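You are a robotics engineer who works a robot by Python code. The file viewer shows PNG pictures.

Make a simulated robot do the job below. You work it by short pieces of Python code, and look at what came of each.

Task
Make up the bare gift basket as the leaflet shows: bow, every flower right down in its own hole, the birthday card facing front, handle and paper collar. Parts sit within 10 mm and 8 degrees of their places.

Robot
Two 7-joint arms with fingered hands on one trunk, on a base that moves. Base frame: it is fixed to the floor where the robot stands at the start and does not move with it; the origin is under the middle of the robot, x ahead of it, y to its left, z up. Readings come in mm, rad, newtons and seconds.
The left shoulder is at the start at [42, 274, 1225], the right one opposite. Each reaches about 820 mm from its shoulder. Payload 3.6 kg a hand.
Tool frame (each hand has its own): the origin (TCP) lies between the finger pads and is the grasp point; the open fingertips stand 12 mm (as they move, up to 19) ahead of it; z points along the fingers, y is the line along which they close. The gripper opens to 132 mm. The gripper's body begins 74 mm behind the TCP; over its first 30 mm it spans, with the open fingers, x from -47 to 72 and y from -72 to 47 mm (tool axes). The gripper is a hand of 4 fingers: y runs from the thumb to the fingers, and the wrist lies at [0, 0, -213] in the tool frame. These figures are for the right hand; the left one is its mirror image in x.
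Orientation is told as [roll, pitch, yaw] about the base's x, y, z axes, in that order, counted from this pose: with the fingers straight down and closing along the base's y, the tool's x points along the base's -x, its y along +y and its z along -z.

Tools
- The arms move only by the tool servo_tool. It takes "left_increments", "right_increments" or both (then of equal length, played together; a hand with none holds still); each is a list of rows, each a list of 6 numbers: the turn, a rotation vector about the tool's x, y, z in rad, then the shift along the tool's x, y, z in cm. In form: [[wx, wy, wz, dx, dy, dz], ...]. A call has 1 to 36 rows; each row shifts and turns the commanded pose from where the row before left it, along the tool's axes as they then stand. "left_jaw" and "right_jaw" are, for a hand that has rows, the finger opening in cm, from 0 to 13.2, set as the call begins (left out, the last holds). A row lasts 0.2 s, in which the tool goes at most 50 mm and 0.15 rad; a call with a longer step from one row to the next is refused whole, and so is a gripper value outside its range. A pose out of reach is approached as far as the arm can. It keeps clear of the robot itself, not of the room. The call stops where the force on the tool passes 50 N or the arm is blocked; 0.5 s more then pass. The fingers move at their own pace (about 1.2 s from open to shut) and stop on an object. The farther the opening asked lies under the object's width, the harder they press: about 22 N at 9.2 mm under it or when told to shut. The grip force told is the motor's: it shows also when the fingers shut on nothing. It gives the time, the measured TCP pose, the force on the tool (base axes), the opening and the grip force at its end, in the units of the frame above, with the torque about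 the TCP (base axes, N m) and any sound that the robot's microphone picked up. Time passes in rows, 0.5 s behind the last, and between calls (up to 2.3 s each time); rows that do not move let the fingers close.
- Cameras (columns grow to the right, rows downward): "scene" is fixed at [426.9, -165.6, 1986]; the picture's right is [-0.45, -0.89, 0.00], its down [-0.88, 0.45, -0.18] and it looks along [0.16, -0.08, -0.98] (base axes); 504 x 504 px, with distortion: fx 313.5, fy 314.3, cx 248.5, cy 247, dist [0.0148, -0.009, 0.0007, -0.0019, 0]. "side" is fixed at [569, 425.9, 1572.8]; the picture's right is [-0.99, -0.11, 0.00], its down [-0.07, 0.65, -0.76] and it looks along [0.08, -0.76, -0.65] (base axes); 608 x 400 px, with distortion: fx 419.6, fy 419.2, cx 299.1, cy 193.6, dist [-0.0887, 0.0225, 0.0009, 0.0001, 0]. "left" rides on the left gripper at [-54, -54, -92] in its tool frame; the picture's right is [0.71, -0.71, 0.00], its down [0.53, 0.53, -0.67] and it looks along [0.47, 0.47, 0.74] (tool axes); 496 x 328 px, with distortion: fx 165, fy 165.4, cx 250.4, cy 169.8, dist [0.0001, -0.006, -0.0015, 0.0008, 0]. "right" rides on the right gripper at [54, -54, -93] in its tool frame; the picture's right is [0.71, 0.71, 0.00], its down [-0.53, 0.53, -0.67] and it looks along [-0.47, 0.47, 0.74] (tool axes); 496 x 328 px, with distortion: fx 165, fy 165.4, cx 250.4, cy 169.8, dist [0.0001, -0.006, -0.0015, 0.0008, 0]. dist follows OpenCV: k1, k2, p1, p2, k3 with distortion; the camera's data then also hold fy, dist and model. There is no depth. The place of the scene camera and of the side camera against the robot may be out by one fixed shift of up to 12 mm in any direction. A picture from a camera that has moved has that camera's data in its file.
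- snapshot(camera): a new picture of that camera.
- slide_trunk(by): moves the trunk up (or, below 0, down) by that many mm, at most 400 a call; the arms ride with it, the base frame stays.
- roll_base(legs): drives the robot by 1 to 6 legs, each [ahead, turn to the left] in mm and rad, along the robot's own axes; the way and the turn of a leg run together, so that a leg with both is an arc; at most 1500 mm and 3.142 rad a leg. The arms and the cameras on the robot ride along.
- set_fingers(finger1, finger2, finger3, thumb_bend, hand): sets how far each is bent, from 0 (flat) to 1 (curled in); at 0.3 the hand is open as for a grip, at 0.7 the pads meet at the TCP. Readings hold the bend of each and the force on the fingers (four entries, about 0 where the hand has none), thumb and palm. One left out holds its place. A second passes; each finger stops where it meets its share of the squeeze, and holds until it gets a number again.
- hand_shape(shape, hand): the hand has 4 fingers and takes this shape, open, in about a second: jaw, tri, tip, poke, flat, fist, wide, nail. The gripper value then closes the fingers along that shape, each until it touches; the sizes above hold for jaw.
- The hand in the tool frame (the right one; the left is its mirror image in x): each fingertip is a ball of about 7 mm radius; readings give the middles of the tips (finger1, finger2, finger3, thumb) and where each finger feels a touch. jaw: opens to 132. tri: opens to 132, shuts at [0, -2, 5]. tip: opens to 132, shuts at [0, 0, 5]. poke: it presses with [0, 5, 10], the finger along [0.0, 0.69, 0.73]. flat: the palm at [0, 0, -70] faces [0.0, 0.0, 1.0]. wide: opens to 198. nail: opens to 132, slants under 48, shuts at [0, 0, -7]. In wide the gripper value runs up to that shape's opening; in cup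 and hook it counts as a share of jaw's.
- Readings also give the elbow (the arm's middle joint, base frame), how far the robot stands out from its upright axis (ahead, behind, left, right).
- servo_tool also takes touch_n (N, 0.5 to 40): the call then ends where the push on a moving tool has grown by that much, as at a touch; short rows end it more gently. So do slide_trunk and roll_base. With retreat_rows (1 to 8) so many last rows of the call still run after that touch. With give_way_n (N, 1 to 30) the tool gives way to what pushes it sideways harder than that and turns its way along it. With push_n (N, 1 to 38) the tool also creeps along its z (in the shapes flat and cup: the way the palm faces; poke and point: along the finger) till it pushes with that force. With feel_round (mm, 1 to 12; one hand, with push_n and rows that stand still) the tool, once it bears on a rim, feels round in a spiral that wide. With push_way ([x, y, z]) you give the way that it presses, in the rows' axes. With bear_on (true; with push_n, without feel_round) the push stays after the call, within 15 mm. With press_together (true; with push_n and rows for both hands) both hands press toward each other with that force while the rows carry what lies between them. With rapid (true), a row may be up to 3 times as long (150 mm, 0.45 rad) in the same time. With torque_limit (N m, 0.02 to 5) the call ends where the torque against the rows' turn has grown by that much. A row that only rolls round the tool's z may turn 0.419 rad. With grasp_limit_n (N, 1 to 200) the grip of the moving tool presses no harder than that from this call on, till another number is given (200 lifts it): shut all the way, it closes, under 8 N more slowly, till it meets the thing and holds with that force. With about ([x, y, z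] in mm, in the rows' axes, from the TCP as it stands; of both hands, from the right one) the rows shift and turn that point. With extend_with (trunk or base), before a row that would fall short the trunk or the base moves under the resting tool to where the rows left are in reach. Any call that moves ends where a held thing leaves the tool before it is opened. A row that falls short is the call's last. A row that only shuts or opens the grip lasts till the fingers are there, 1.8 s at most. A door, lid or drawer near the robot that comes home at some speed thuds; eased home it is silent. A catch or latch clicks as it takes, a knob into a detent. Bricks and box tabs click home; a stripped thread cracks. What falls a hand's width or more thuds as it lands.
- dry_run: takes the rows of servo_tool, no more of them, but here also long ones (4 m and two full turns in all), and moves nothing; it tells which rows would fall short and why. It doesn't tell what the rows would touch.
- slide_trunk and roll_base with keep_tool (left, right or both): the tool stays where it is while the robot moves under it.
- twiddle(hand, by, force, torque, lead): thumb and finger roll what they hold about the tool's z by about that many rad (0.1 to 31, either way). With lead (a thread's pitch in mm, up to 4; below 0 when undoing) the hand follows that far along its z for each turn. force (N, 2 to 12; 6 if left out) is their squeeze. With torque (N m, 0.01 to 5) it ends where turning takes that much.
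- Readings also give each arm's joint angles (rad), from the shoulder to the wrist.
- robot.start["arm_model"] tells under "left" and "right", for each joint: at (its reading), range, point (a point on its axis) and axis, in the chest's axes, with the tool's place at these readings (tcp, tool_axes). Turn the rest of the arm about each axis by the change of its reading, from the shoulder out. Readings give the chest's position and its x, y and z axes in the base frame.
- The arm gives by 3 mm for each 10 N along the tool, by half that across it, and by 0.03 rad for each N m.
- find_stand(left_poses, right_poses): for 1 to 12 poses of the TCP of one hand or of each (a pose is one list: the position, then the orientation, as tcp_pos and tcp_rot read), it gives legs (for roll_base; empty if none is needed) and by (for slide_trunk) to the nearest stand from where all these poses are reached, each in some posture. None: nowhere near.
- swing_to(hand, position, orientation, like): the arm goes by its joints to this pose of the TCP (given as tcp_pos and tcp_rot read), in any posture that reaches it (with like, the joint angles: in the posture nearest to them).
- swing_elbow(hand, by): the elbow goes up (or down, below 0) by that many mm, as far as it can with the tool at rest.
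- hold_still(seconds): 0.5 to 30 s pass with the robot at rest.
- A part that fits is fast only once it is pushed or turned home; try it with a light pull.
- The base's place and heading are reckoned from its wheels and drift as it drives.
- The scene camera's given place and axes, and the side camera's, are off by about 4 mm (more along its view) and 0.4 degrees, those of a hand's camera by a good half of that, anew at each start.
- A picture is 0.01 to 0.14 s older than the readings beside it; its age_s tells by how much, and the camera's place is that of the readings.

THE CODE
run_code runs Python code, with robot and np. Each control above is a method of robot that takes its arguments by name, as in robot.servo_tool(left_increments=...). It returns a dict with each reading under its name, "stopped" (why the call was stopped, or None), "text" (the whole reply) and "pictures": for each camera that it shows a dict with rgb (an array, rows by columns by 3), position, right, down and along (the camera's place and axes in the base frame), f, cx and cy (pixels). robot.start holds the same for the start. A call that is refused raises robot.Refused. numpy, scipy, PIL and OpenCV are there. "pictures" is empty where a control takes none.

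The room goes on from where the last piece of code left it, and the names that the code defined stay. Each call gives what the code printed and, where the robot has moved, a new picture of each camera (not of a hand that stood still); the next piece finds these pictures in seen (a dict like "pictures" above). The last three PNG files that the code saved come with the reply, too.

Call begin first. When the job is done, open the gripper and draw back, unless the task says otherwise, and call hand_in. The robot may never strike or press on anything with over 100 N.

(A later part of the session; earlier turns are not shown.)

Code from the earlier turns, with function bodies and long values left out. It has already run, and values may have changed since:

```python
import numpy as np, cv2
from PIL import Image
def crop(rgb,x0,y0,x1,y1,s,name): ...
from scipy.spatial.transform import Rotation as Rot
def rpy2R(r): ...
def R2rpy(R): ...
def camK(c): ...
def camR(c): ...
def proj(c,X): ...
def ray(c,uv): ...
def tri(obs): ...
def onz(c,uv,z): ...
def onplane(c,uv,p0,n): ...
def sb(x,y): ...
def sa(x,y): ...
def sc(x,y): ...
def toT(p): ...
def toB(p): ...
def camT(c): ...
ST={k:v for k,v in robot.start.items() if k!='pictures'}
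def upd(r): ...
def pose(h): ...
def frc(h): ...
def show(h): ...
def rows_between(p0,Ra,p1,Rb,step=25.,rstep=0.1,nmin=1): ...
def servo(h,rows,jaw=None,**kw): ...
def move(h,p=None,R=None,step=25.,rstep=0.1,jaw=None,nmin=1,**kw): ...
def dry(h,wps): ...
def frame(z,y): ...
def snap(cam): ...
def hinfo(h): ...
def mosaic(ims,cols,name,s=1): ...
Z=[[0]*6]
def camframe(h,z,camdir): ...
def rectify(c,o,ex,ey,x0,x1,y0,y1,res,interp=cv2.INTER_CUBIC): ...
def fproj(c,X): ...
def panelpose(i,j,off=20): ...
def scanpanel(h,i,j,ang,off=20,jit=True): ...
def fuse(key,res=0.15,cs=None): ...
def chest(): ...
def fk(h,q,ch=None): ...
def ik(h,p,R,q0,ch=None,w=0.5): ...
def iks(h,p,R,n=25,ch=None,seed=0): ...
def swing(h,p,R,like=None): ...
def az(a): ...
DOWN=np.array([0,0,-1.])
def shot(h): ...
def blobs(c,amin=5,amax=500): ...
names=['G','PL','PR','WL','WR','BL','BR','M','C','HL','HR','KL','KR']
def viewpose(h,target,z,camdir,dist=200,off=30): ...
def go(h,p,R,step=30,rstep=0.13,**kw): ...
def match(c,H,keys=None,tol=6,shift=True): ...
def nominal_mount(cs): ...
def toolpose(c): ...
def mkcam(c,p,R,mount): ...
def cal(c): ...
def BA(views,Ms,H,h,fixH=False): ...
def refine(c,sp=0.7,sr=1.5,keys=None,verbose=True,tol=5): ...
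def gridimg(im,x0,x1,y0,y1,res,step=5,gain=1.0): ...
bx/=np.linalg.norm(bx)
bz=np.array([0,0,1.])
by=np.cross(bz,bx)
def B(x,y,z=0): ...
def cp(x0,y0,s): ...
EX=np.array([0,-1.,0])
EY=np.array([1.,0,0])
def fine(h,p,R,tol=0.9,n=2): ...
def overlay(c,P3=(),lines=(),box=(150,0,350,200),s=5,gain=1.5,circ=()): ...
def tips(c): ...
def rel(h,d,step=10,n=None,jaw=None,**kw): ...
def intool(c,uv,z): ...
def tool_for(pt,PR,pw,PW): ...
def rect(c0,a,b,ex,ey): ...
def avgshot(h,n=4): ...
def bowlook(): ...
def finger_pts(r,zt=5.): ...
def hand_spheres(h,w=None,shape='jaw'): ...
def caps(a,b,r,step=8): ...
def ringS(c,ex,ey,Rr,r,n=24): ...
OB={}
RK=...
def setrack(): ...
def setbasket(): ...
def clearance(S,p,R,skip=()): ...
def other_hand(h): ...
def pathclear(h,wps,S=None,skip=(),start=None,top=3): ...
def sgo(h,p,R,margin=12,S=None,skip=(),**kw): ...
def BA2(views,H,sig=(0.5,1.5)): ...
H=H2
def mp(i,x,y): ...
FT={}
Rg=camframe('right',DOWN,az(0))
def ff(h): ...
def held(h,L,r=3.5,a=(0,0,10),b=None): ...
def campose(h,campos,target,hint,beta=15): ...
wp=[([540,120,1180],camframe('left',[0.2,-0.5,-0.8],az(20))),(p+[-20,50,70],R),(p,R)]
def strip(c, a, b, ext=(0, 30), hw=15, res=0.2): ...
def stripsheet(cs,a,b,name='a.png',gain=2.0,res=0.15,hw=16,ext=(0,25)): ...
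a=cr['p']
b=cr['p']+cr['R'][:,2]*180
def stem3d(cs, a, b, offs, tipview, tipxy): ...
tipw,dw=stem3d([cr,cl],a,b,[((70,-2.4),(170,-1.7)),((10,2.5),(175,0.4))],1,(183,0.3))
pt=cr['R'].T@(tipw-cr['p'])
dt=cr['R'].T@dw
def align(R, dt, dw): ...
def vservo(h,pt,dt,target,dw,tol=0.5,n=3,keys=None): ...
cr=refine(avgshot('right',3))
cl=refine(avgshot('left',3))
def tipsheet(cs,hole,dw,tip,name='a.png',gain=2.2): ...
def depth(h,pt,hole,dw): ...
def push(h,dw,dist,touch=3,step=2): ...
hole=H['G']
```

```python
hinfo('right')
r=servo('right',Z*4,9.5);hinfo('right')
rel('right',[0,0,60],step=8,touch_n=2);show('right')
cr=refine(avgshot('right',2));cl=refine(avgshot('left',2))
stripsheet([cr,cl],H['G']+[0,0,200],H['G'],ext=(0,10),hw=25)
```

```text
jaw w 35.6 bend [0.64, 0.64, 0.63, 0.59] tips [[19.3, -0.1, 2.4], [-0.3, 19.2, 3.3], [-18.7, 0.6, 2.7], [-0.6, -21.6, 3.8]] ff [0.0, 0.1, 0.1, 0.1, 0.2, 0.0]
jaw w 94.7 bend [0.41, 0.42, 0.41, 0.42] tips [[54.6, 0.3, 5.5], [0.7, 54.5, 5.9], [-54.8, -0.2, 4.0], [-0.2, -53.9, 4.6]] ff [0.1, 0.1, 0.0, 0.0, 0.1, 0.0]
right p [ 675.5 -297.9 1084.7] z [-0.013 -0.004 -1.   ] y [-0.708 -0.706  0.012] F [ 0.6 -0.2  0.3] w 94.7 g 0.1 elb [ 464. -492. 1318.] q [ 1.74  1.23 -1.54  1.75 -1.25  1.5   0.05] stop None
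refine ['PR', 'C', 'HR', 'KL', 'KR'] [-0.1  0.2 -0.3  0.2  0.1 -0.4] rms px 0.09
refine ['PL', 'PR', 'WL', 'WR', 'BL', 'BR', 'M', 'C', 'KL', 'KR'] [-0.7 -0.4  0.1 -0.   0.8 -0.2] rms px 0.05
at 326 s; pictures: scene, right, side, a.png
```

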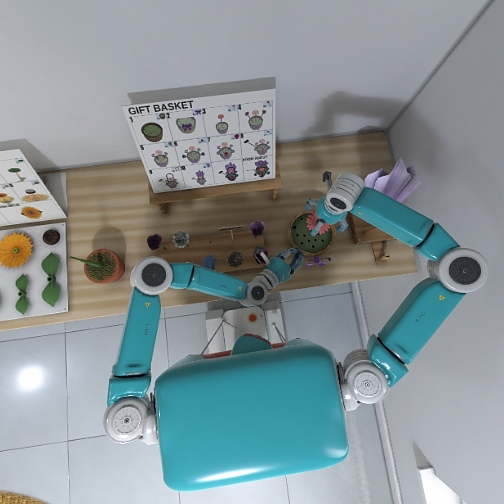

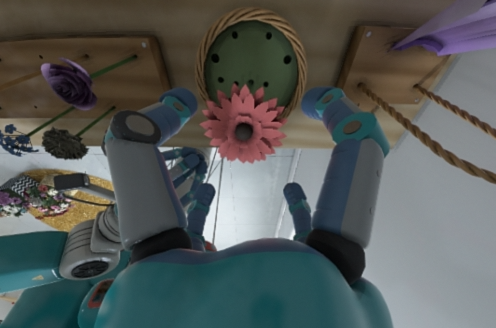

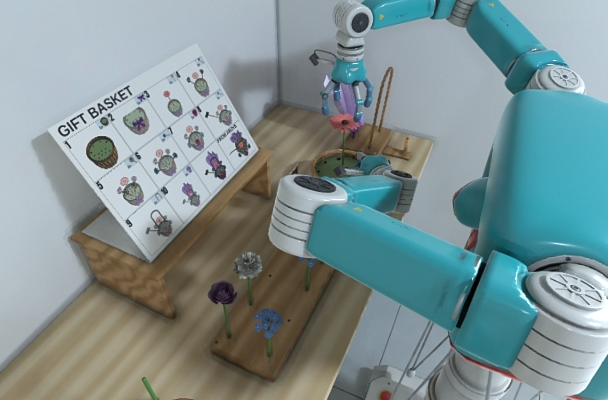

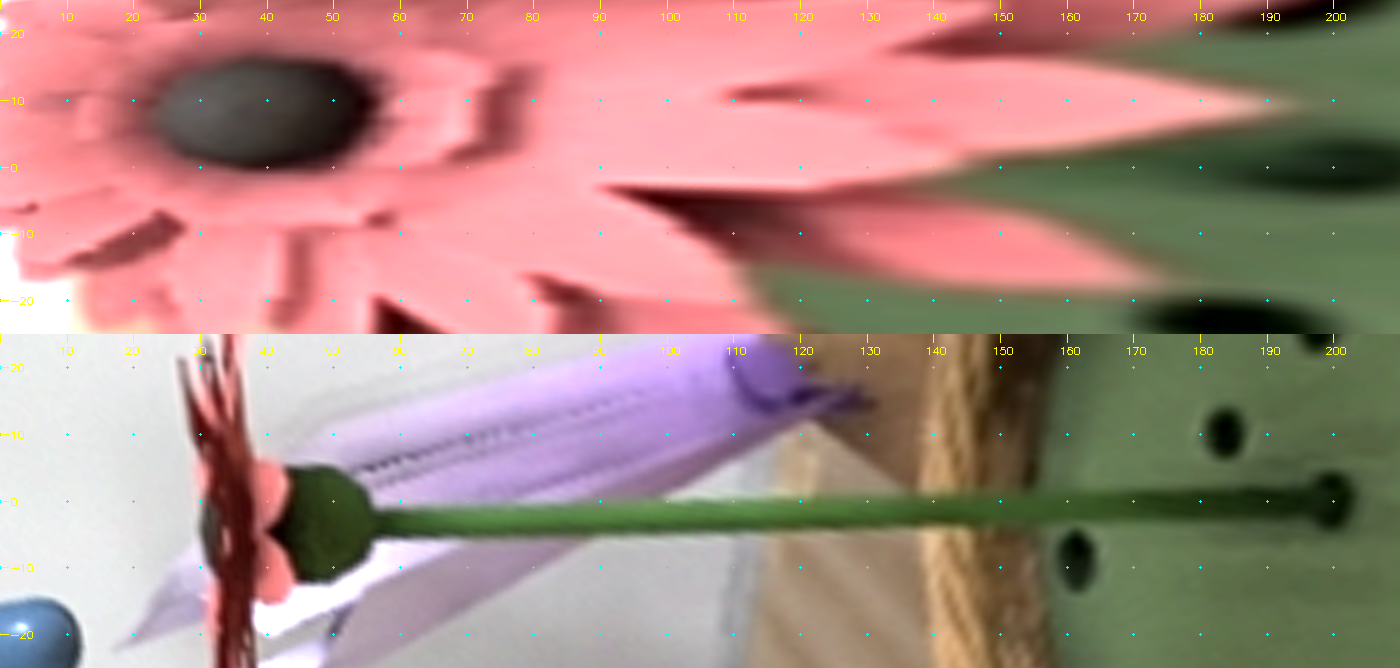

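```python
def bdir(x,y,z): 
    v=bx*x+by*y+bz*z;return v/np.linalg.norm(v)
UP={'G':(0,0,1),'PL':(-1,-0.076,2.386),'PR':(1,-0.076,2.386),'WL':(-23.2,-45.4,116),'WR':(23.2,-45.4,116),'BL':(-1,-0.717,1.509),'BR':(1,-0.717,1.509),'M':(0,-67.6,85.8),'C':(-1,0.083,1.124)}
def addflower(k,L,r,d=None):
    d=bdir(*UP[k]) if d is None else d
    OB['f_'+k]=np.r_[caps(H[k],H[k]+d*L,3),np.c_[[H[k]+d*L],[r]]]
gc=H['G']+np.array([-2,8,165.])
OB['f_G']=np.r_[caps(H['G'],gc,3),ringS(gc,EX,EY,31,7,20),ringS(gc,EX,EY,15,10,8)]
OBS=pose('left')
sgo('right',pose('right')[0]+[0,0,40],Rg)
sgo('left',OBS[0]+[-90,110,90],OBS[1]);show('left')
servo('right',Z*2,7.0)
X=RK['pR']
sgo('right',[X[0],X[1]-15,1120],Rg);sgo('right',[X[0],X[1],1035],Rg,margin=5,step=15);show('right')
print(pathclear('right',[([X[0],X[1],985],Rg)],top=4))
c=cal(shot('right'));Image.fromarray(overlay(c,P3=[X],circ=tips(c)+[(X,21)],box=(150,40,350,220),s=5)).save('a.png')
```

```text
left p [ 507.4 -104.6 1079.2] z [ 0.515 -0.772 -0.374] y [-0.606 -0.019 -0.795] F [-0.1  0.2 -0.4] w 5.2 g 0.1 elb [ 568.  268. 1261.] q [ 1.73  0.44 -1.62  2.45  0.17 -1.28 -0.77] stop None
right p [ 702.6 -102.8 1033.5] z [-0.     0.001 -1.   ] y [-0.704 -0.711 -0.001] F [ 0.2  0.1 -0.1] w 69.6 g 0.0 elb [ 552. -349. 1290.] q [ 1.75  0.68 -1.54  1.49 -1.3   1.4   0.33] stop None
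[('r_card', 5), ('r_pR', 8), ('r_m', 39), ('r_wR', 51)]
at 333 s; pictures: scene, right, left, side, a.png
```

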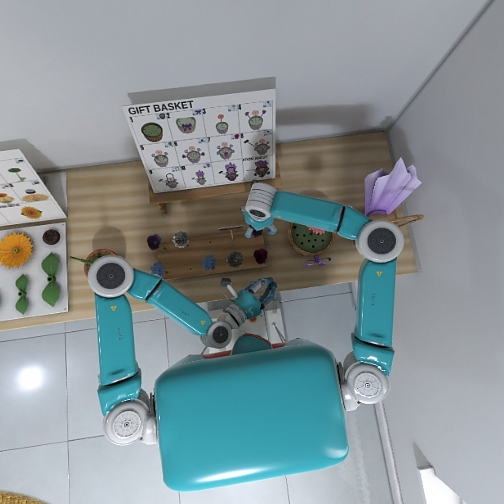

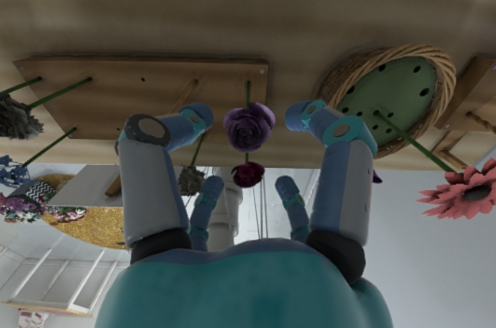

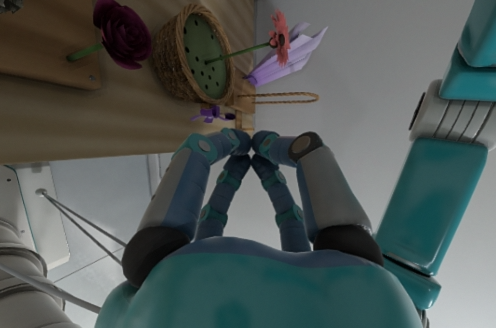

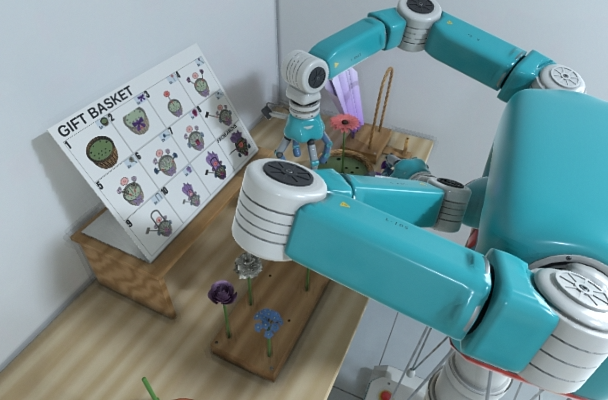

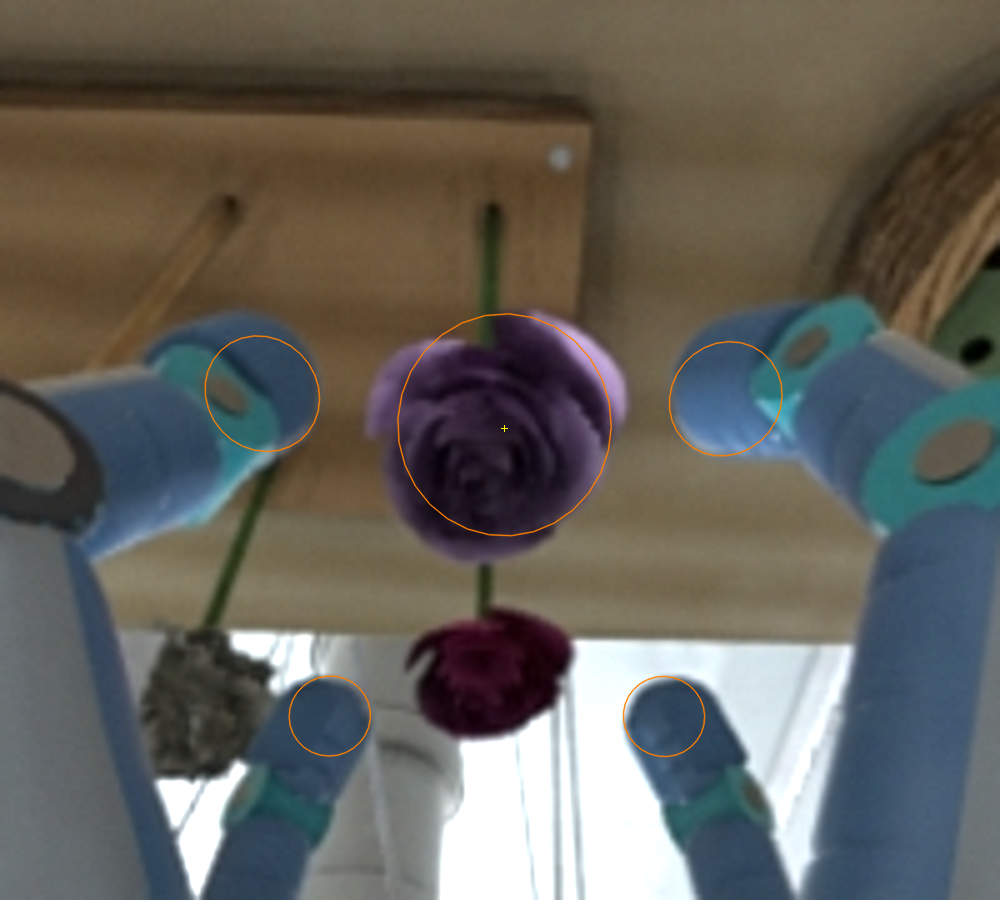

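```python
def closeon(h,j0,limit=8,final=None):
    for j in np.arange(j0,0.5,-0.6):
        r=servo(h,Z*2,float(j),grasp_limit_n=limit)
        f_=ff(h);print(round(j,1),ST[h+'_width'],f_,ST.get(h+'_touch') if max(f_)>0.3 else '',frc(h).round(1))
        if sorted(f_)[1]>0.8:break
    r=servo(h,Z*4,max(0,float(j)-2.0) if final is None else final,grasp_limit_n=limit);print('hold',ST[h+'_width'],ff(h),ST.get(h+'_touch'),frc(h).round(1))
rel('right',np.array([701,-101.5,1020])-c['p'],step=5,touch_n=2)
rel('right',[0,0,-35],step=4,touch_n=2);show('right');print(ff('right'))
c0=cal(shot('right'));im1=overlay(c0,circ=tips(c0),box=(160,50,340,220),s=4)
closeon('right',5.2)
c=cal(shot('right'));mosaic([im1,overlay(c,circ=tips(c),box=(160,50,340,220),s=4)],2,'a.png')
```

```text
right p [ 700.2 -103.1  985.2] z [-0.     0.001 -1.   ] y [-0.704 -0.711 -0.001] F [0.  0.5 0. ] w 69.6 g 0.1 elb [ 559. -347. 1266.] q [ 1.69  0.65 -1.6   1.5  -1.35  1.31  0.35] stop None
[0.0, 0.0, 0.1, 0.1]
5.2 51.2 [0.1, 0.0, 0.0, 0.1]  [-0.4  0.3  0.5]
4.6 48.3 [4.9, 5.1, 5.0, 5.1] [[25.3, 1.6, 4.0], [1.3, 25.4, 3.8], [-25.6, -1.3, 3.2], [-0.9, -24.5, 4.8]] [ 0.2  0.3 -0.3]
hold 48.0 [6.2, 6.7, 6.1, 6.2] [[25.1, 1.1, 4.0], [0.7, 26.2, 4.4], [-25.7, -1.4, 4.1], [-1.3, -25.4, 4.7]] [-0.5 -0.5  0.3]
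at 340 s; pictures: scene, right, side, a.png
```

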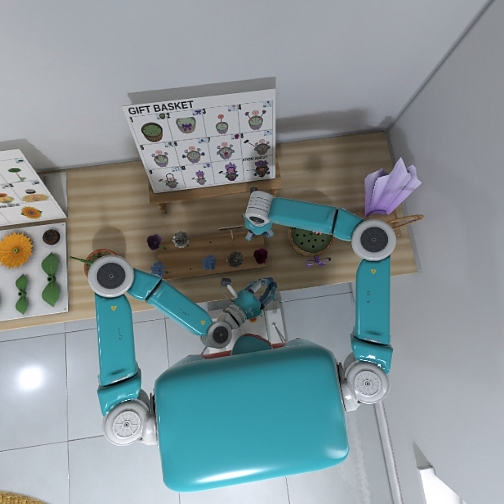

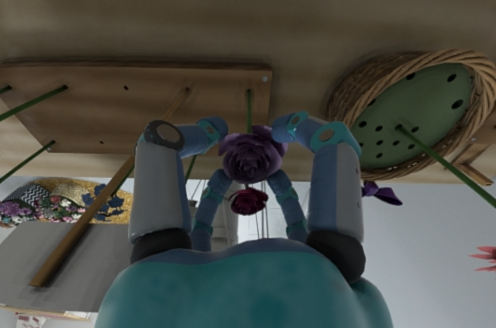

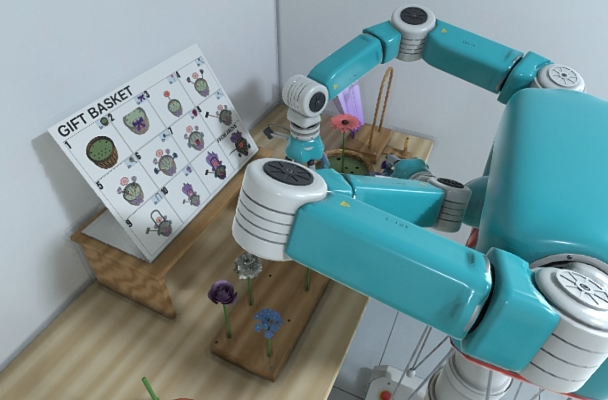

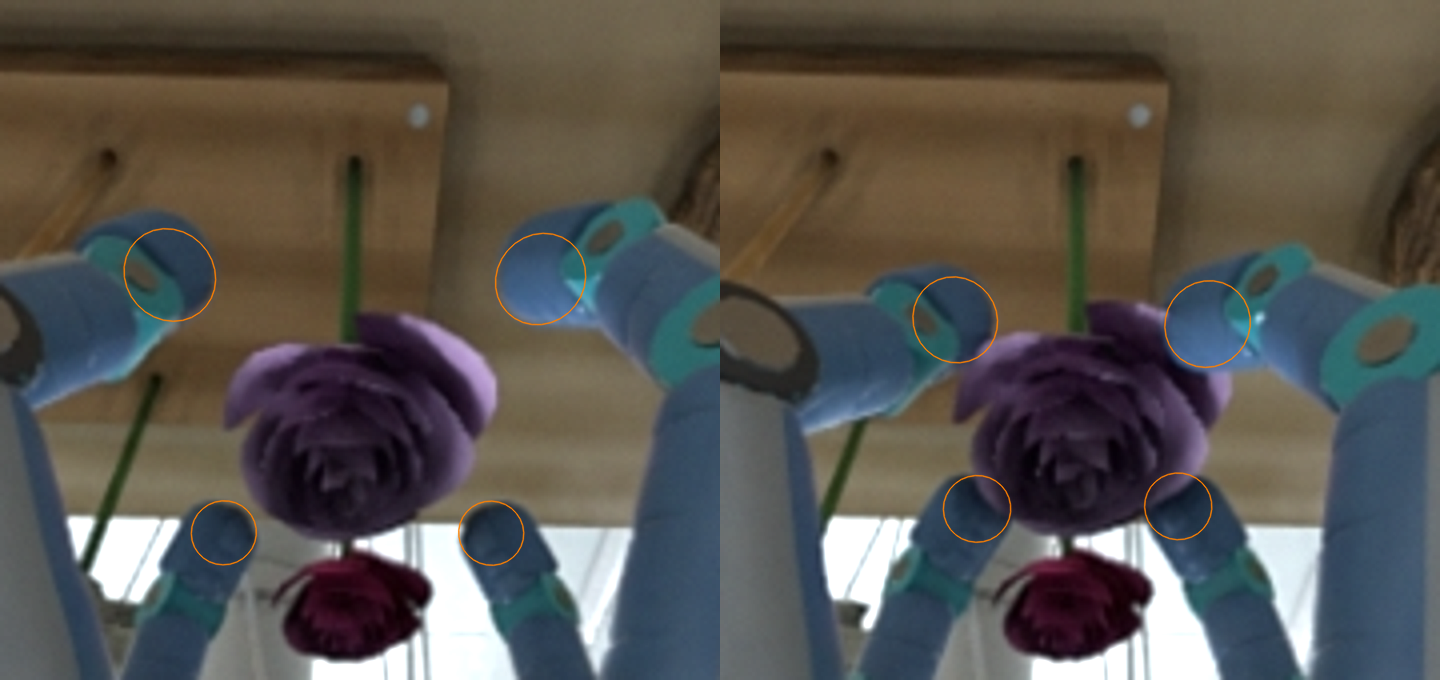

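```python
def liftout(h,tot=50):
    for dz in (12,14,tot-26):
        r=rel(h,[0,0,dz],step=5,touch_n=8);print(pose(h)[0].round(1),frc(h).round(1),ff(h),ST[h+'_width'])
        if r['stopped']:return False
    return True
def chain(h,wps,S=None,margin=10,skip=(),run=True,**kw):
    cl=pathclear(h,wps,S,skip);t=dry(h,wps)['text'].split('\n')[0];print(cl,t[:250])
    if cl[0][1]<margin or not t.startswith('every') or not run: return False
    for p,R in wps:
        r=move(h,p,R,**{'step':22,'rstep':0.1,**kw})
        if r['stopped']:return False
    return True
L0=pose('right')[0][2]-802;print(L0)
liftout('right')
OB.pop('r_pR');RK.pop('pR')
pt=np.array([0,0,L0]);dt=np.array([0,0,1.]);S=held('right',L0)
hole=H['PR'];dw=-bdir(*UP['PR']);Rt=camframe('right',dw,az(0))
ph=hole-dw*30-Rt@pt;print(ph)
chain('right',[([701,-115,1120],Rg),([740,-200,1130],Rg),([745,-370,1130],Rg),(ph+[20,0,30],Rt),(ph,Rt)],S,margin=3);show('right')
```

```text
183.39999999999998
[ 700.5 -102.6  996.4] [ 0.2  0.1 -0.2] [6.1, 6.6, 6.2, 6.2] 48.0
[ 702.1 -103.3 1012.1] [ 0.2 -0.6  0.4] [6.1, 6.6, 6.2, 6.2] 48.0
[ 701. -102. 1036.] [ 0.2  0.2 -0.3] [6.2, 6.6, 6.2, 6.2] 48.0
[ 662.78  -407.513 1074.429]
[('table', 20), ('r_card', 22), ('foam', 25)] every row is in reach
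right p [ 663.3 -408.3 1074.2] z [ 0.039  0.385 -0.922] y [-0.703 -0.645 -0.299] F [ 0.4  0.7 -0.1] w 47.5 g 7.5 elb [ 374. -559. 1285.] q [ 1.43  1.58 -1.4   1.64 -0.96  1.33 -0.49] stop None
at 351 s; pictures: scene, right, side
```

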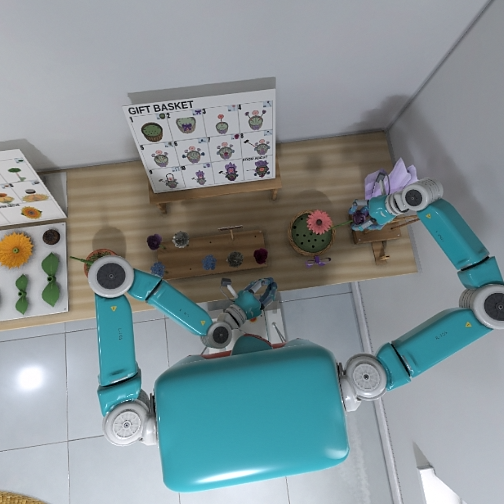

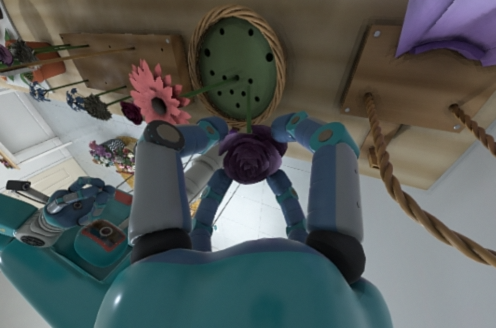

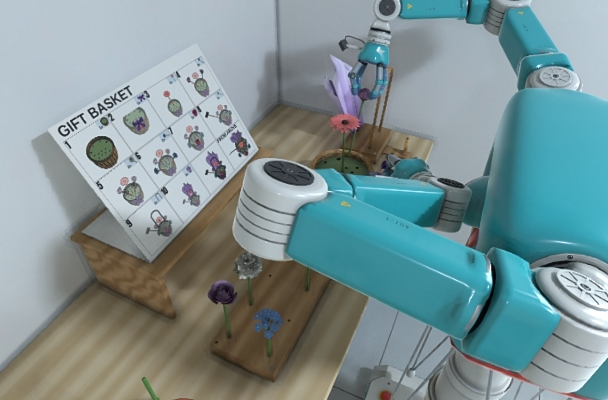

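```python
sgo('left',OBS[0],OBS[1]);show('left')
def look2(h,pt,dt,name='a.png',a0=20):
    o='left' if h=='right' else 'right'
    c1=refine(avgshot(h,3));c2=refine(avgshot(o,3))
    b=c1['p']+c1['R']@pt;a=b-(c1['R']@dt)*150
    stripsheet([c1,c2],a,b,name,hw=14,ext=(0,40),res=0.13)
    return [c1,c2],a,b
cs,a,b=look2('right',pt,dt)
```

```text
left p [ 595.3 -211.5  989.2] z [ 0.515 -0.772 -0.373] y [-0.606 -0.02  -0.795] F [-0.1 -0.1  0.4] w 5.2 g 0.2 elb [ 564.  203. 1192.] q [ 1.58  0.16 -1.72  1.79  0.02 -0.92 -0.77] stop None
refine ['G', 'PL', 'PR', 'WL', 'WR', 'BL', 'BR', 'M', 'C', 'KL', 'KR'] [-0.5  0.4  0.1  0.6  0.8  0.2] rms px 0.33
refine ['PL', 'PR', 'WL', 'WR', 'BL', 'BR', 'M', 'C', 'KL', 'KR'] [ 0.  -0.5 -0.1  0.2  0.8 -0.3] rms px 0.05
at 353 s; pictures: scene, left, side, a.png
```

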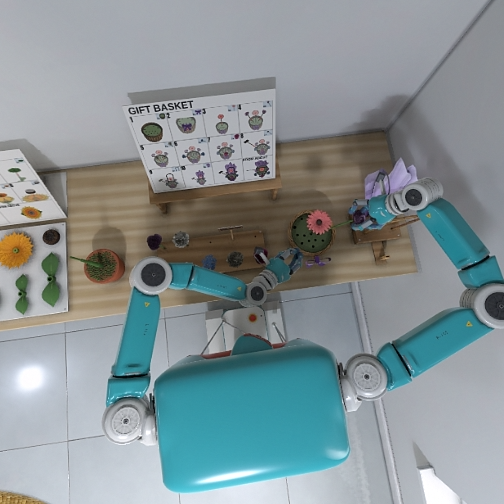

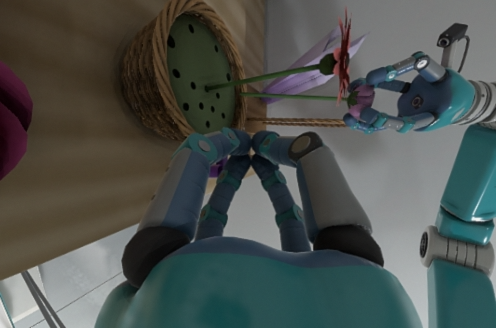

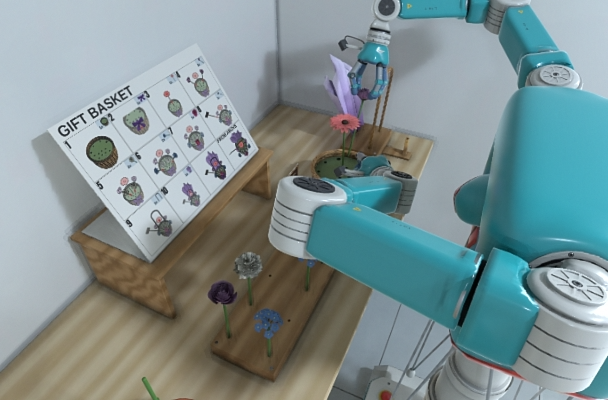

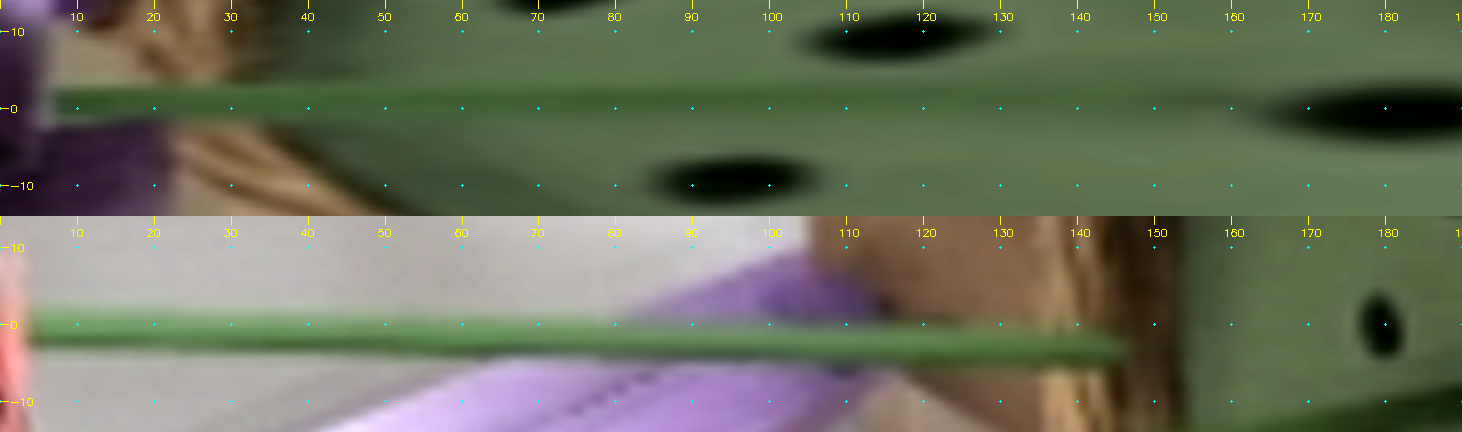

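```python
def setstem(cs,a,b,o1,o2,tipxy,tipview=1):
    tipw,d=stem3d(cs,a,b,[o1,o2],tipview,tipxy);c=cs[0]
    pt=c['R'].T@(tipw-c['p']);dt=c['R'].T@d;print('pt',pt,'dt',dt);return pt,dt
def tipsheet(cs,hole,dw,name='a.png',gain=2.2):
    mosaic([gridimg(strip(c,hole-dw*50,hole,(0,62),11,0.08)[0][:, :850],-50,18,-11,11,0.08,5,gain) for c in cs],2,name)
def tipsheet(cs,hole,dw,name='a.png',gain=2.2):
    mosaic([gridimg(strip(c,hole-dw*50,hole,(0,15),11,0.08)[0],-50,15,-11,11,0.08,5,gain) for c in cs],1,name)
def approach(h,pt,dt,hole,dw,gap=5,keys=None):
    o='left' if h=='right' else 'right'
    vservo(h,pt,dt,hole-dw*gap,dw,tol=0.6,n=4,keys=keys)
    cs=[refine(avgshot(h,3)),refine(avgshot(o,3))];tipsheet(cs,hole,dw);return cs
pt,dt=setstem(cs,a,b,((10,0.3),(140,1.3)),((10,-0.6),(140,-3.4)),(146.5,-3.5))
cs=approach('right',pt,dt,hole,dw)
```

```text
pt [  1.371  -3.313 179.822] dt [ 0.009 -0.02   1.   ]
 err [ -1.68   9.13 -27.18] lat 3.48 ang 1.27
 err [0.56 0.67 0.99] lat 1.16 ang 0.43
 err [ 0.29 -0.12 -0.83] lat 0.5 ang 0.41
refine ['G', 'PL', 'PR', 'WL', 'WR', 'BL', 'BR', 'M', 'C', 'KL', 'KR'] [-0.3 -0.1 -0.5 -0.2  0.2  0.3] rms px 0.39
refine ['PL', 'PR', 'WL', 'WR', 'BL', 'BR', 'M', 'C', 'KL', 'KR'] [-0.  -0.3 -0.   0.2  0.8 -0.4] rms px 0.06
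at 355 s; pictures: scene, right, side, a.png
```

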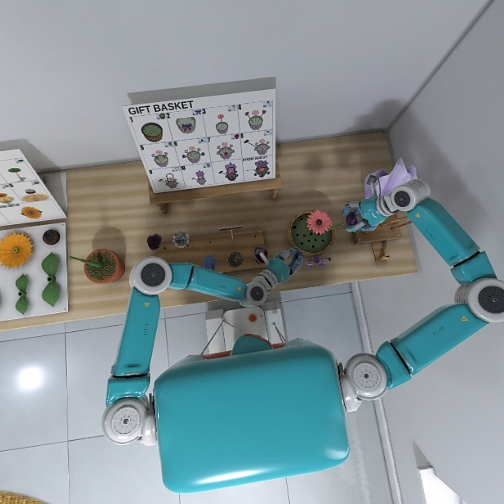

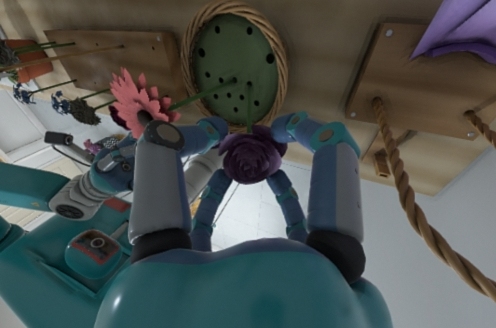

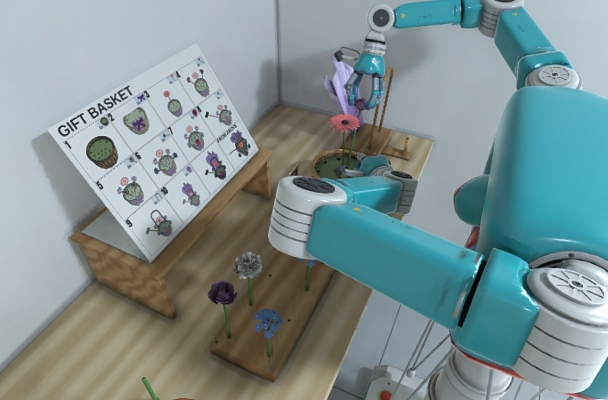

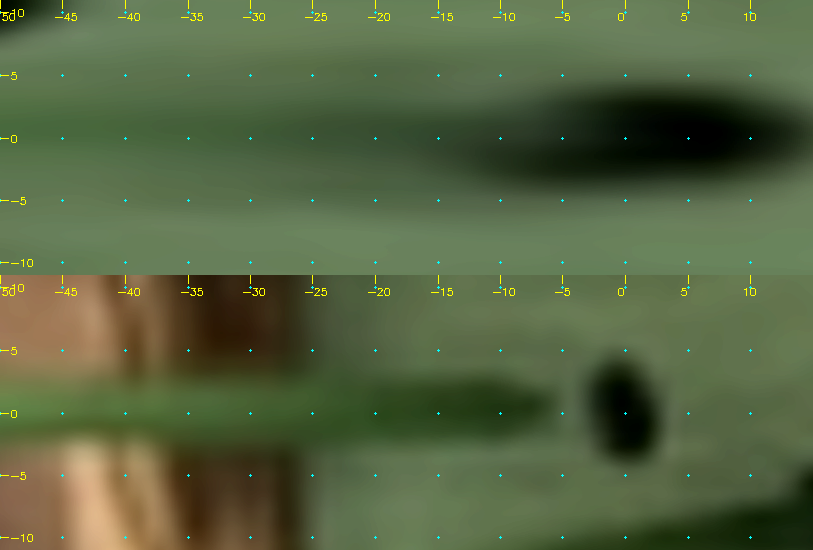

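```python
def insert(h,steps=(14,10,8,5,4,4),touch=3):
    for d in steps:
        r=push(h,dw,d,touch,step=2 if d>6 else 1)
        if r['stopped'] or -frc(h)@dw>touch or max(ff(h))<0.5:break
    servo(h,Z*3);print('mean F',toT(ST[h+'_mean force']).round(2),'axial',round(-toT(ST[h+'_mean force'])@dw,2),'T',toT(ST[h+'_ft_torque']).round(2),ST.get(h+'_touch'))
insert('right')
```

```text
depth,lat [8.2 0.9] Fax 0.4 F [-0.4 -0.4  0.2] ff [6.2, 7.1, 5.8, 6.9] w 48.1  []
depth,lat [18.6  0.7] Fax -0.9 F [ 0.4  1.2 -0.4] ff [6.3, 7.3, 5.8, 6.9] w 47.8  []
depth,lat [26.5  1. ] Fax -0.0 F [ 0.  -0.6 -0.3] ff [6.2, 7.1, 5.8, 6.8] w 47.8  []
depth,lat [30.8  1.4] Fax -0.5 F [ 0.   0.2 -0.4] ff [6.4, 7.1, 5.8, 6.8] w 47.8  []
depth,lat [34.8  0.8] Fax -0.4 F [ 0.7  0.7 -0.1] ff [6.4, 7.1, 5.9, 6.9] w 47.8  []
depth,lat [37.9  1. ] Fax 1.6 F [-0.5  0.5  1.9] ff [6.5, 7.1, 6.0, 6.9] w 47.8  []
mean F [-0.05 -0.54  1.34] axial 1.44 T [ 0.04  0.01 -0.01] [[25.2, 1.0, 4.8], [0.8, 26.1, 3.9], [-25.1, -1.5, 4.0], [-0.9, -25.3, 4.9]]
at 365 s; pictures: scene, right, side
```

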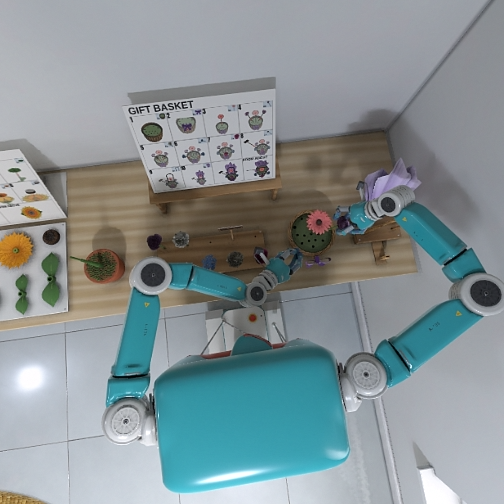

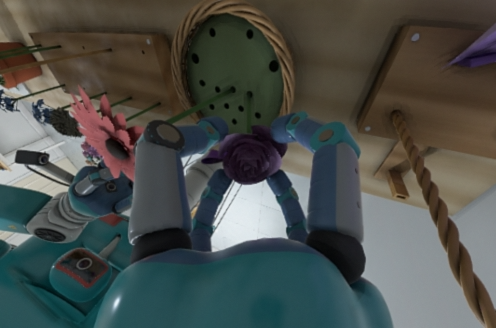

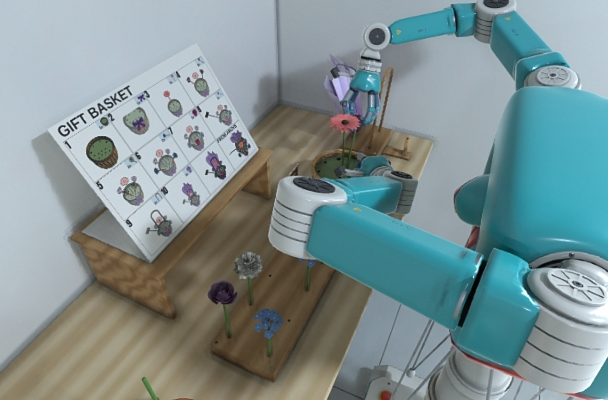

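```python
for k in range(3):
    r=push('right',dw,1.5,4,step=0.5)
    servo('right',Z*3);Fa=-toT(ST['right_mean force'])@dw;print('axial',Fa.round(2),np.round(depth('right',pt,hole,dw),1),ST['right_touch'])
    if Fa>5:break
```

```text
depth,lat [39.   1.3] Fax 4.9 F [-0.9 -2.4  4.3] ff [6.7, 7.2, 6.1, 7.3] w 48.2  []
axial 4.04 [39.   1.3] [[24.7, 1.1, 4.1], [1.5, 25.8, 4.1], [-24.6, -1.1, 3.6], [-0.7, -25.1, 5.0]]
depth,lat [39.3  1.4] Fax 6.2 F [-0.2 -2.5  5.7] ff [6.9, 7.3, 6.3, 7.3] w 48.4  []
axial 6.88 [39.5  1.7] [[24.9, 1.0, 4.2], [0.8, 26.6, 3.8], [-25.4, -1.1, 4.0], [-1.2, -25.0, 4.6]]
at 369 s; pictures: scene, side
```

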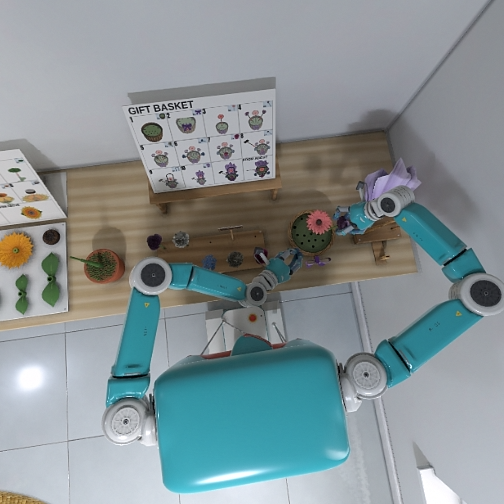

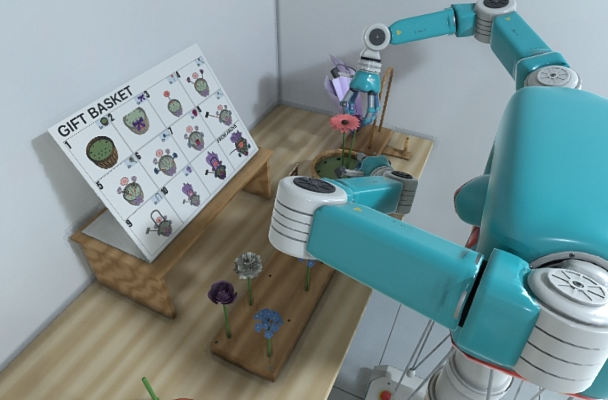

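```python
def release(h,back=2.0,jaw=6.8,dist=55):
    rel(h,-dw*back,n=2)
    servo(h,Z*4,jaw);print('open',ST[h+'_width'],ff(h))
    r=rel(h,-dw*dist,step=6,touch_n=2);print(ff(h));show(h)
def verify(h,hole,dw,L=175):
    o='left' if h=='right' else 'right'
    cs=[refine(avgshot(h,2)),refine(avgshot(o,2))]
    stripsheet(cs,hole-dw*L,hole,ext=(0,10),hw=28,res=0.16);return cs
release('right');cs=verify('right',hole,dw)
```

```text
open 68.0 [0.0, 0.0, 0.0, 0.0]
[0.0, 0.0, 0.1, 0.0]
right p [ 664.4 -398.1 1059. ] z [ 0.015  0.374 -0.927] y [-0.706 -0.653 -0.275] F [0.2 0.5 0.6] w 68.3 g 0.0 elb [ 384. -559. 1279.] q [ 1.39  1.53 -1.38  1.64 -1.    1.32 -0.47] stop None
refine ['G', 'PL', 'PR', 'WL', 'WR', 'BL', 'C', 'KL', 'KR'] [ 0.2 -0.2 -2.2 -0.7 -0.   0. ] rms px 0.43
refine ['G', 'PL', 'PR', 'WL', 'WR', 'BL', 'BR', 'M', 'C', 'KL', 'KR'] [-0.6 -0.8  0.2  0.   0.8  0.2] rms px 1.04
at 375 s; pictures: scene, right, side, a.png
```

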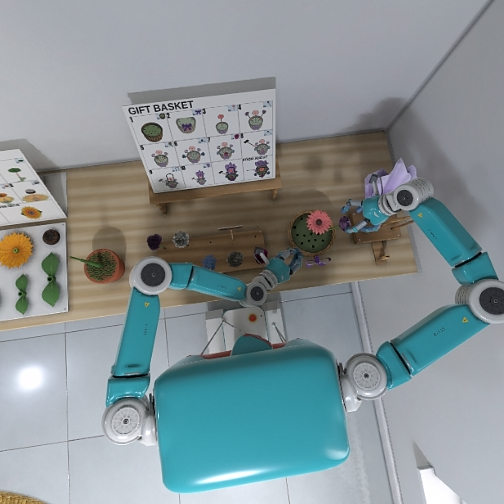

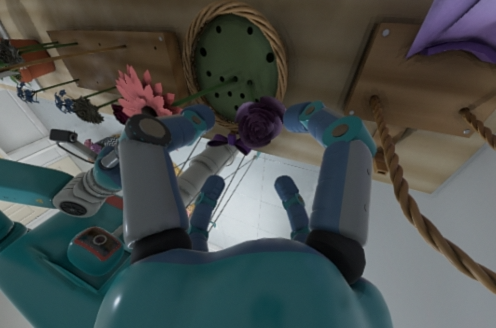

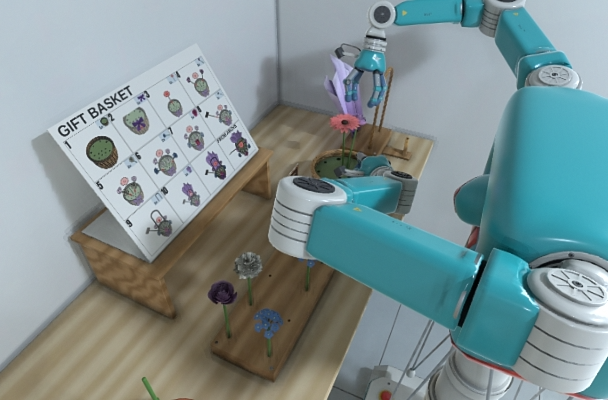

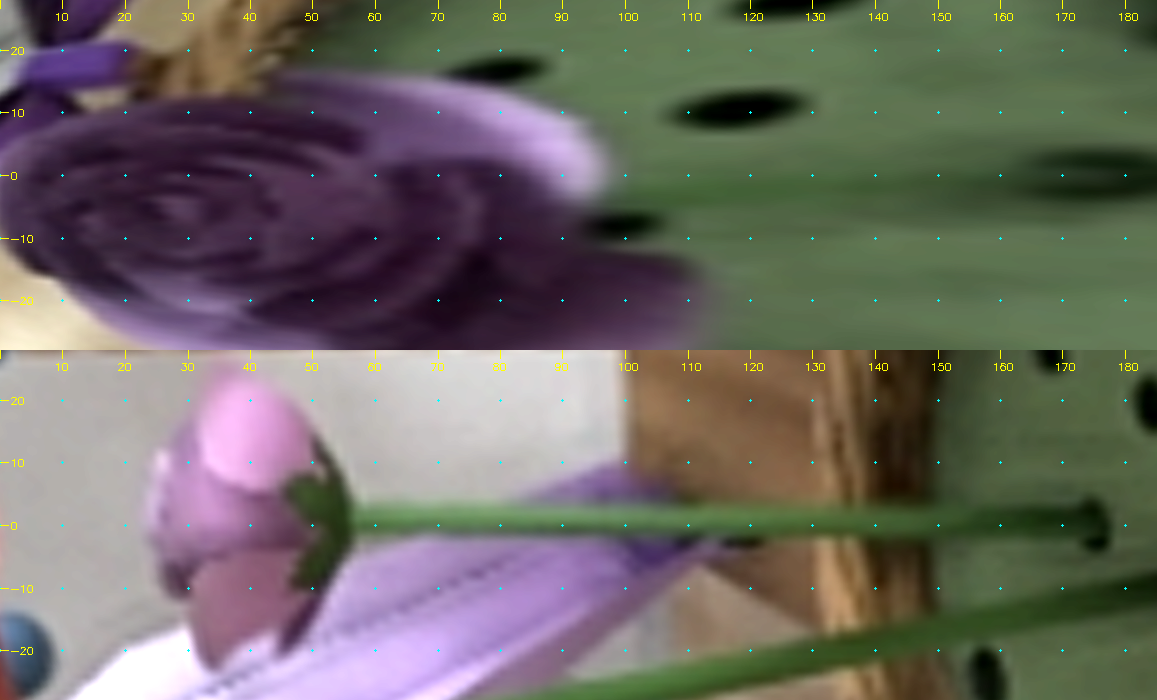

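```python
USED={'G','PR'}
_refine=refine
def refine(c,sp=0.7,sr=1.5,keys=None,verbose=True,tol=5):
    return _refine(c,sp,sr,[k for k in names if k not in USED] if keys is None else keys,verbose,tol)
addflower('PR',137,27,bdir(1,-0.07,2.13))
servo('right',Z*2,0.6)
pO,RO=campose('right',[600,-490,1030],H['G']+[0,20,70],[1,0,0],12);print(pO,RO[:,2])
chain('right',[([600,-420,1110],camframe('right',[0.2,0.5,-0.8],az(0))),(pO+[-10,-10,40],RO),(pO,RO)]);show('right')
X=RK['pL'];Rl=camframe('left',DOWN,az(90))
chain('left',[(OBS[0]+[-40,60,100],OBS[1]),([620,60,1160],camframe('left',[0.15,-0.35,-1],az(45))),([X[0]-10,X[1],1110],Rl)]);
servo('left',Z*2,7.0)
chain('left',[([X[0],X[1],1035],Rl)],margin=5);show('left')
c=cal(shot('left'));Image.fromarray(overlay(c,P3=[X],lines=[[X,FT['pL']]],circ=tips(c)+[(X,21)],box=(150,40,350,220),s=4)).save('a.png')
```

```text
[ 582.92  -377.865  986.227] [ 0.505  0.804 -0.315]
[('f_PR', 25), ('handle', 30), ('f_G', 58)] every row is in reach
right p [ 582.4 -377.1  984.2] z [ 0.502  0.805 -0.314] y [-0.609  0.072 -0.79 ] F [ 0.2  0.3 -0.3] w 5.3 g 0.0 elb [ 286. -587. 1271.] q [ 1.01  1.82 -1.8   1.98  0.5   0.75 -1.92] stop None
[('r_m', 35), ('r_wR', 71), ('r_card', 72)] every row is in reach
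[('r_pL', 31), ('r_wL', 56), ('r_bL', 65)] every row is in reach
left p [ 707.6  239.  1033.8] z [-0.003 -0.007 -1.   ] y [-0.709 -0.706  0.007] F [0.5 1.  0.8] w 69.3 g 0.0 elb [ 503.  420. 1350.] q [ 1.93  1.   -1.97  1.65  2.03 -1.16 -1.54] stop None
at 390 s; pictures: scene, right, left, side, a.png
```

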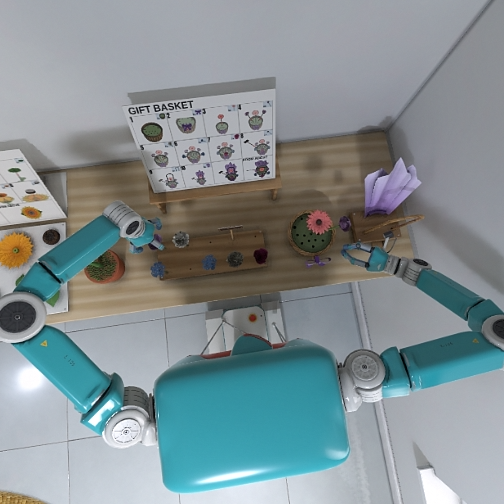

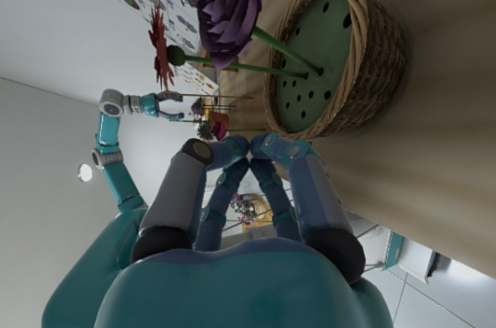

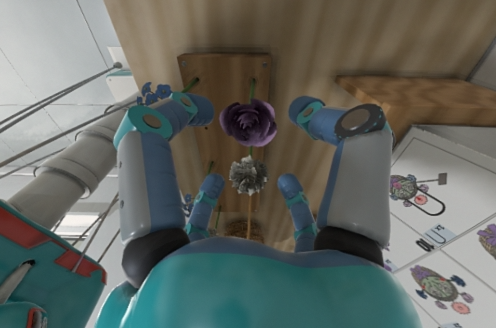

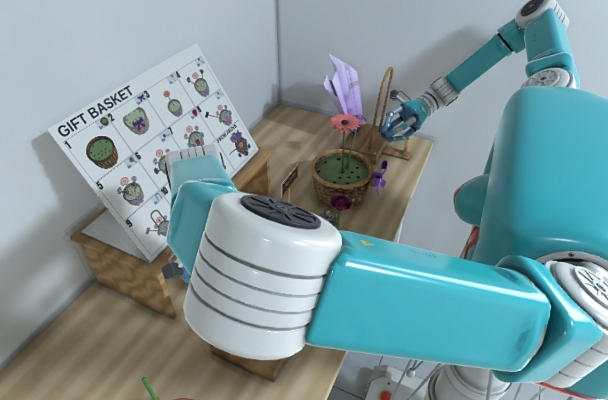

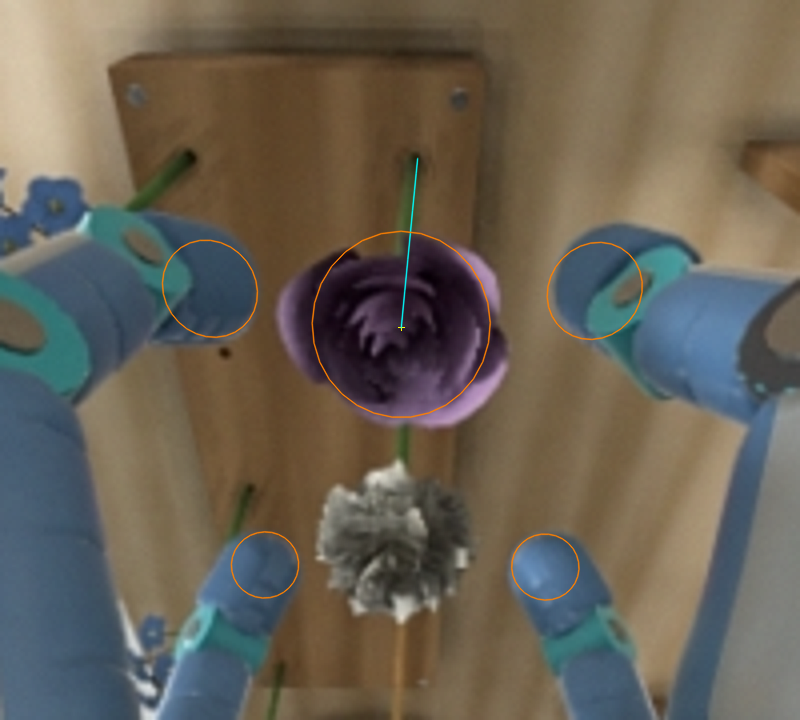

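```python
rel('left',np.array([705,239,1020])-c['p'],step=5,touch_n=2)
rel('left',[0,0,-35],step=4,touch_n=2);show('left');print(ff('left'))
closeon('left',5.2)
L0=pose('left')[0][2]-805.5;print(L0)
if min(ff('left'))>2 and liftout('left'):
    OB.pop('r_pL');RK.pop('pL')
    pt=np.array([0,0,L0]);dt=np.array([0,0,1.]);S=held('left',L0)
    hole=H['PL'];dw=-bdir(-1,-0.076,2.33);Rt=camframe('left',dw,az(0))
    ph=hole-dw*30-Rt@pt;print(ph)
    wp=[([700,235,1195],Rl),([645,50,1200],camframe('left',[0.0,-0.2,-1],az(45))),([640,-140,1180],Rt),(ph+[-5,12,35],Rt),(ph,Rt)]
    chain('left',wp,S,margin=3,run=False)
```

```text
left p [704.7 238.3 984.5] z [-0.003 -0.007 -1.   ] y [-0.709 -0.706  0.007] F [-0.6  0.2 -1. ] w 69.3 g 0.0 elb [ 515.  417. 1331.] q [ 1.85  0.97 -2.    1.66  1.97 -1.06 -1.5 ] stop None
[0.1, 0.1, 0.1, 0.0]
5.2 52.0 [0.0, 0.1, 0.0, 0.1]  [-0.6  0.3 -0.5]
4.6 49.7 [5.8, 5.8, 5.8, 6.2] [[-26.4, -1.2, 4.5], [0.7, 25.3, 4.1], [25.7, 1.5, 3.5], [-0.5, -25.9, 4.0]] [-0.2  0.3 -0.4]
hold 49.1 [5.9, 5.8, 5.8, 6.1] [[-25.5, -1.0, 4.3], [1.6, 25.3, 3.6], [26.0, 1.1, 4.4], [-1.0, -26.6, 4.8]] [-0.5 -0.6 -0.4]
179.39999999999998
[704.3 239.1 998. ] [ 0.6 -0.5  0.9] [5.9, 5.8, 5.8, 6.1] 49.0
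[ 705.3  238.6 1011.1] [ 0.3 -0.6  0.2] [5.9, 5.8, 5.8, 6.2] 49.0
[ 705.5  238.5 1036.4] [ 0.6 -0.8  0.1] [5.9, 6.5, 5.9, 6.3] 48.9
[ 667.934 -192.578 1070.041]
[('table', 25), ('foam', 25), ('r_wL', 27)] every row is in reach
at 400 s; pictures: scene, left, side
```

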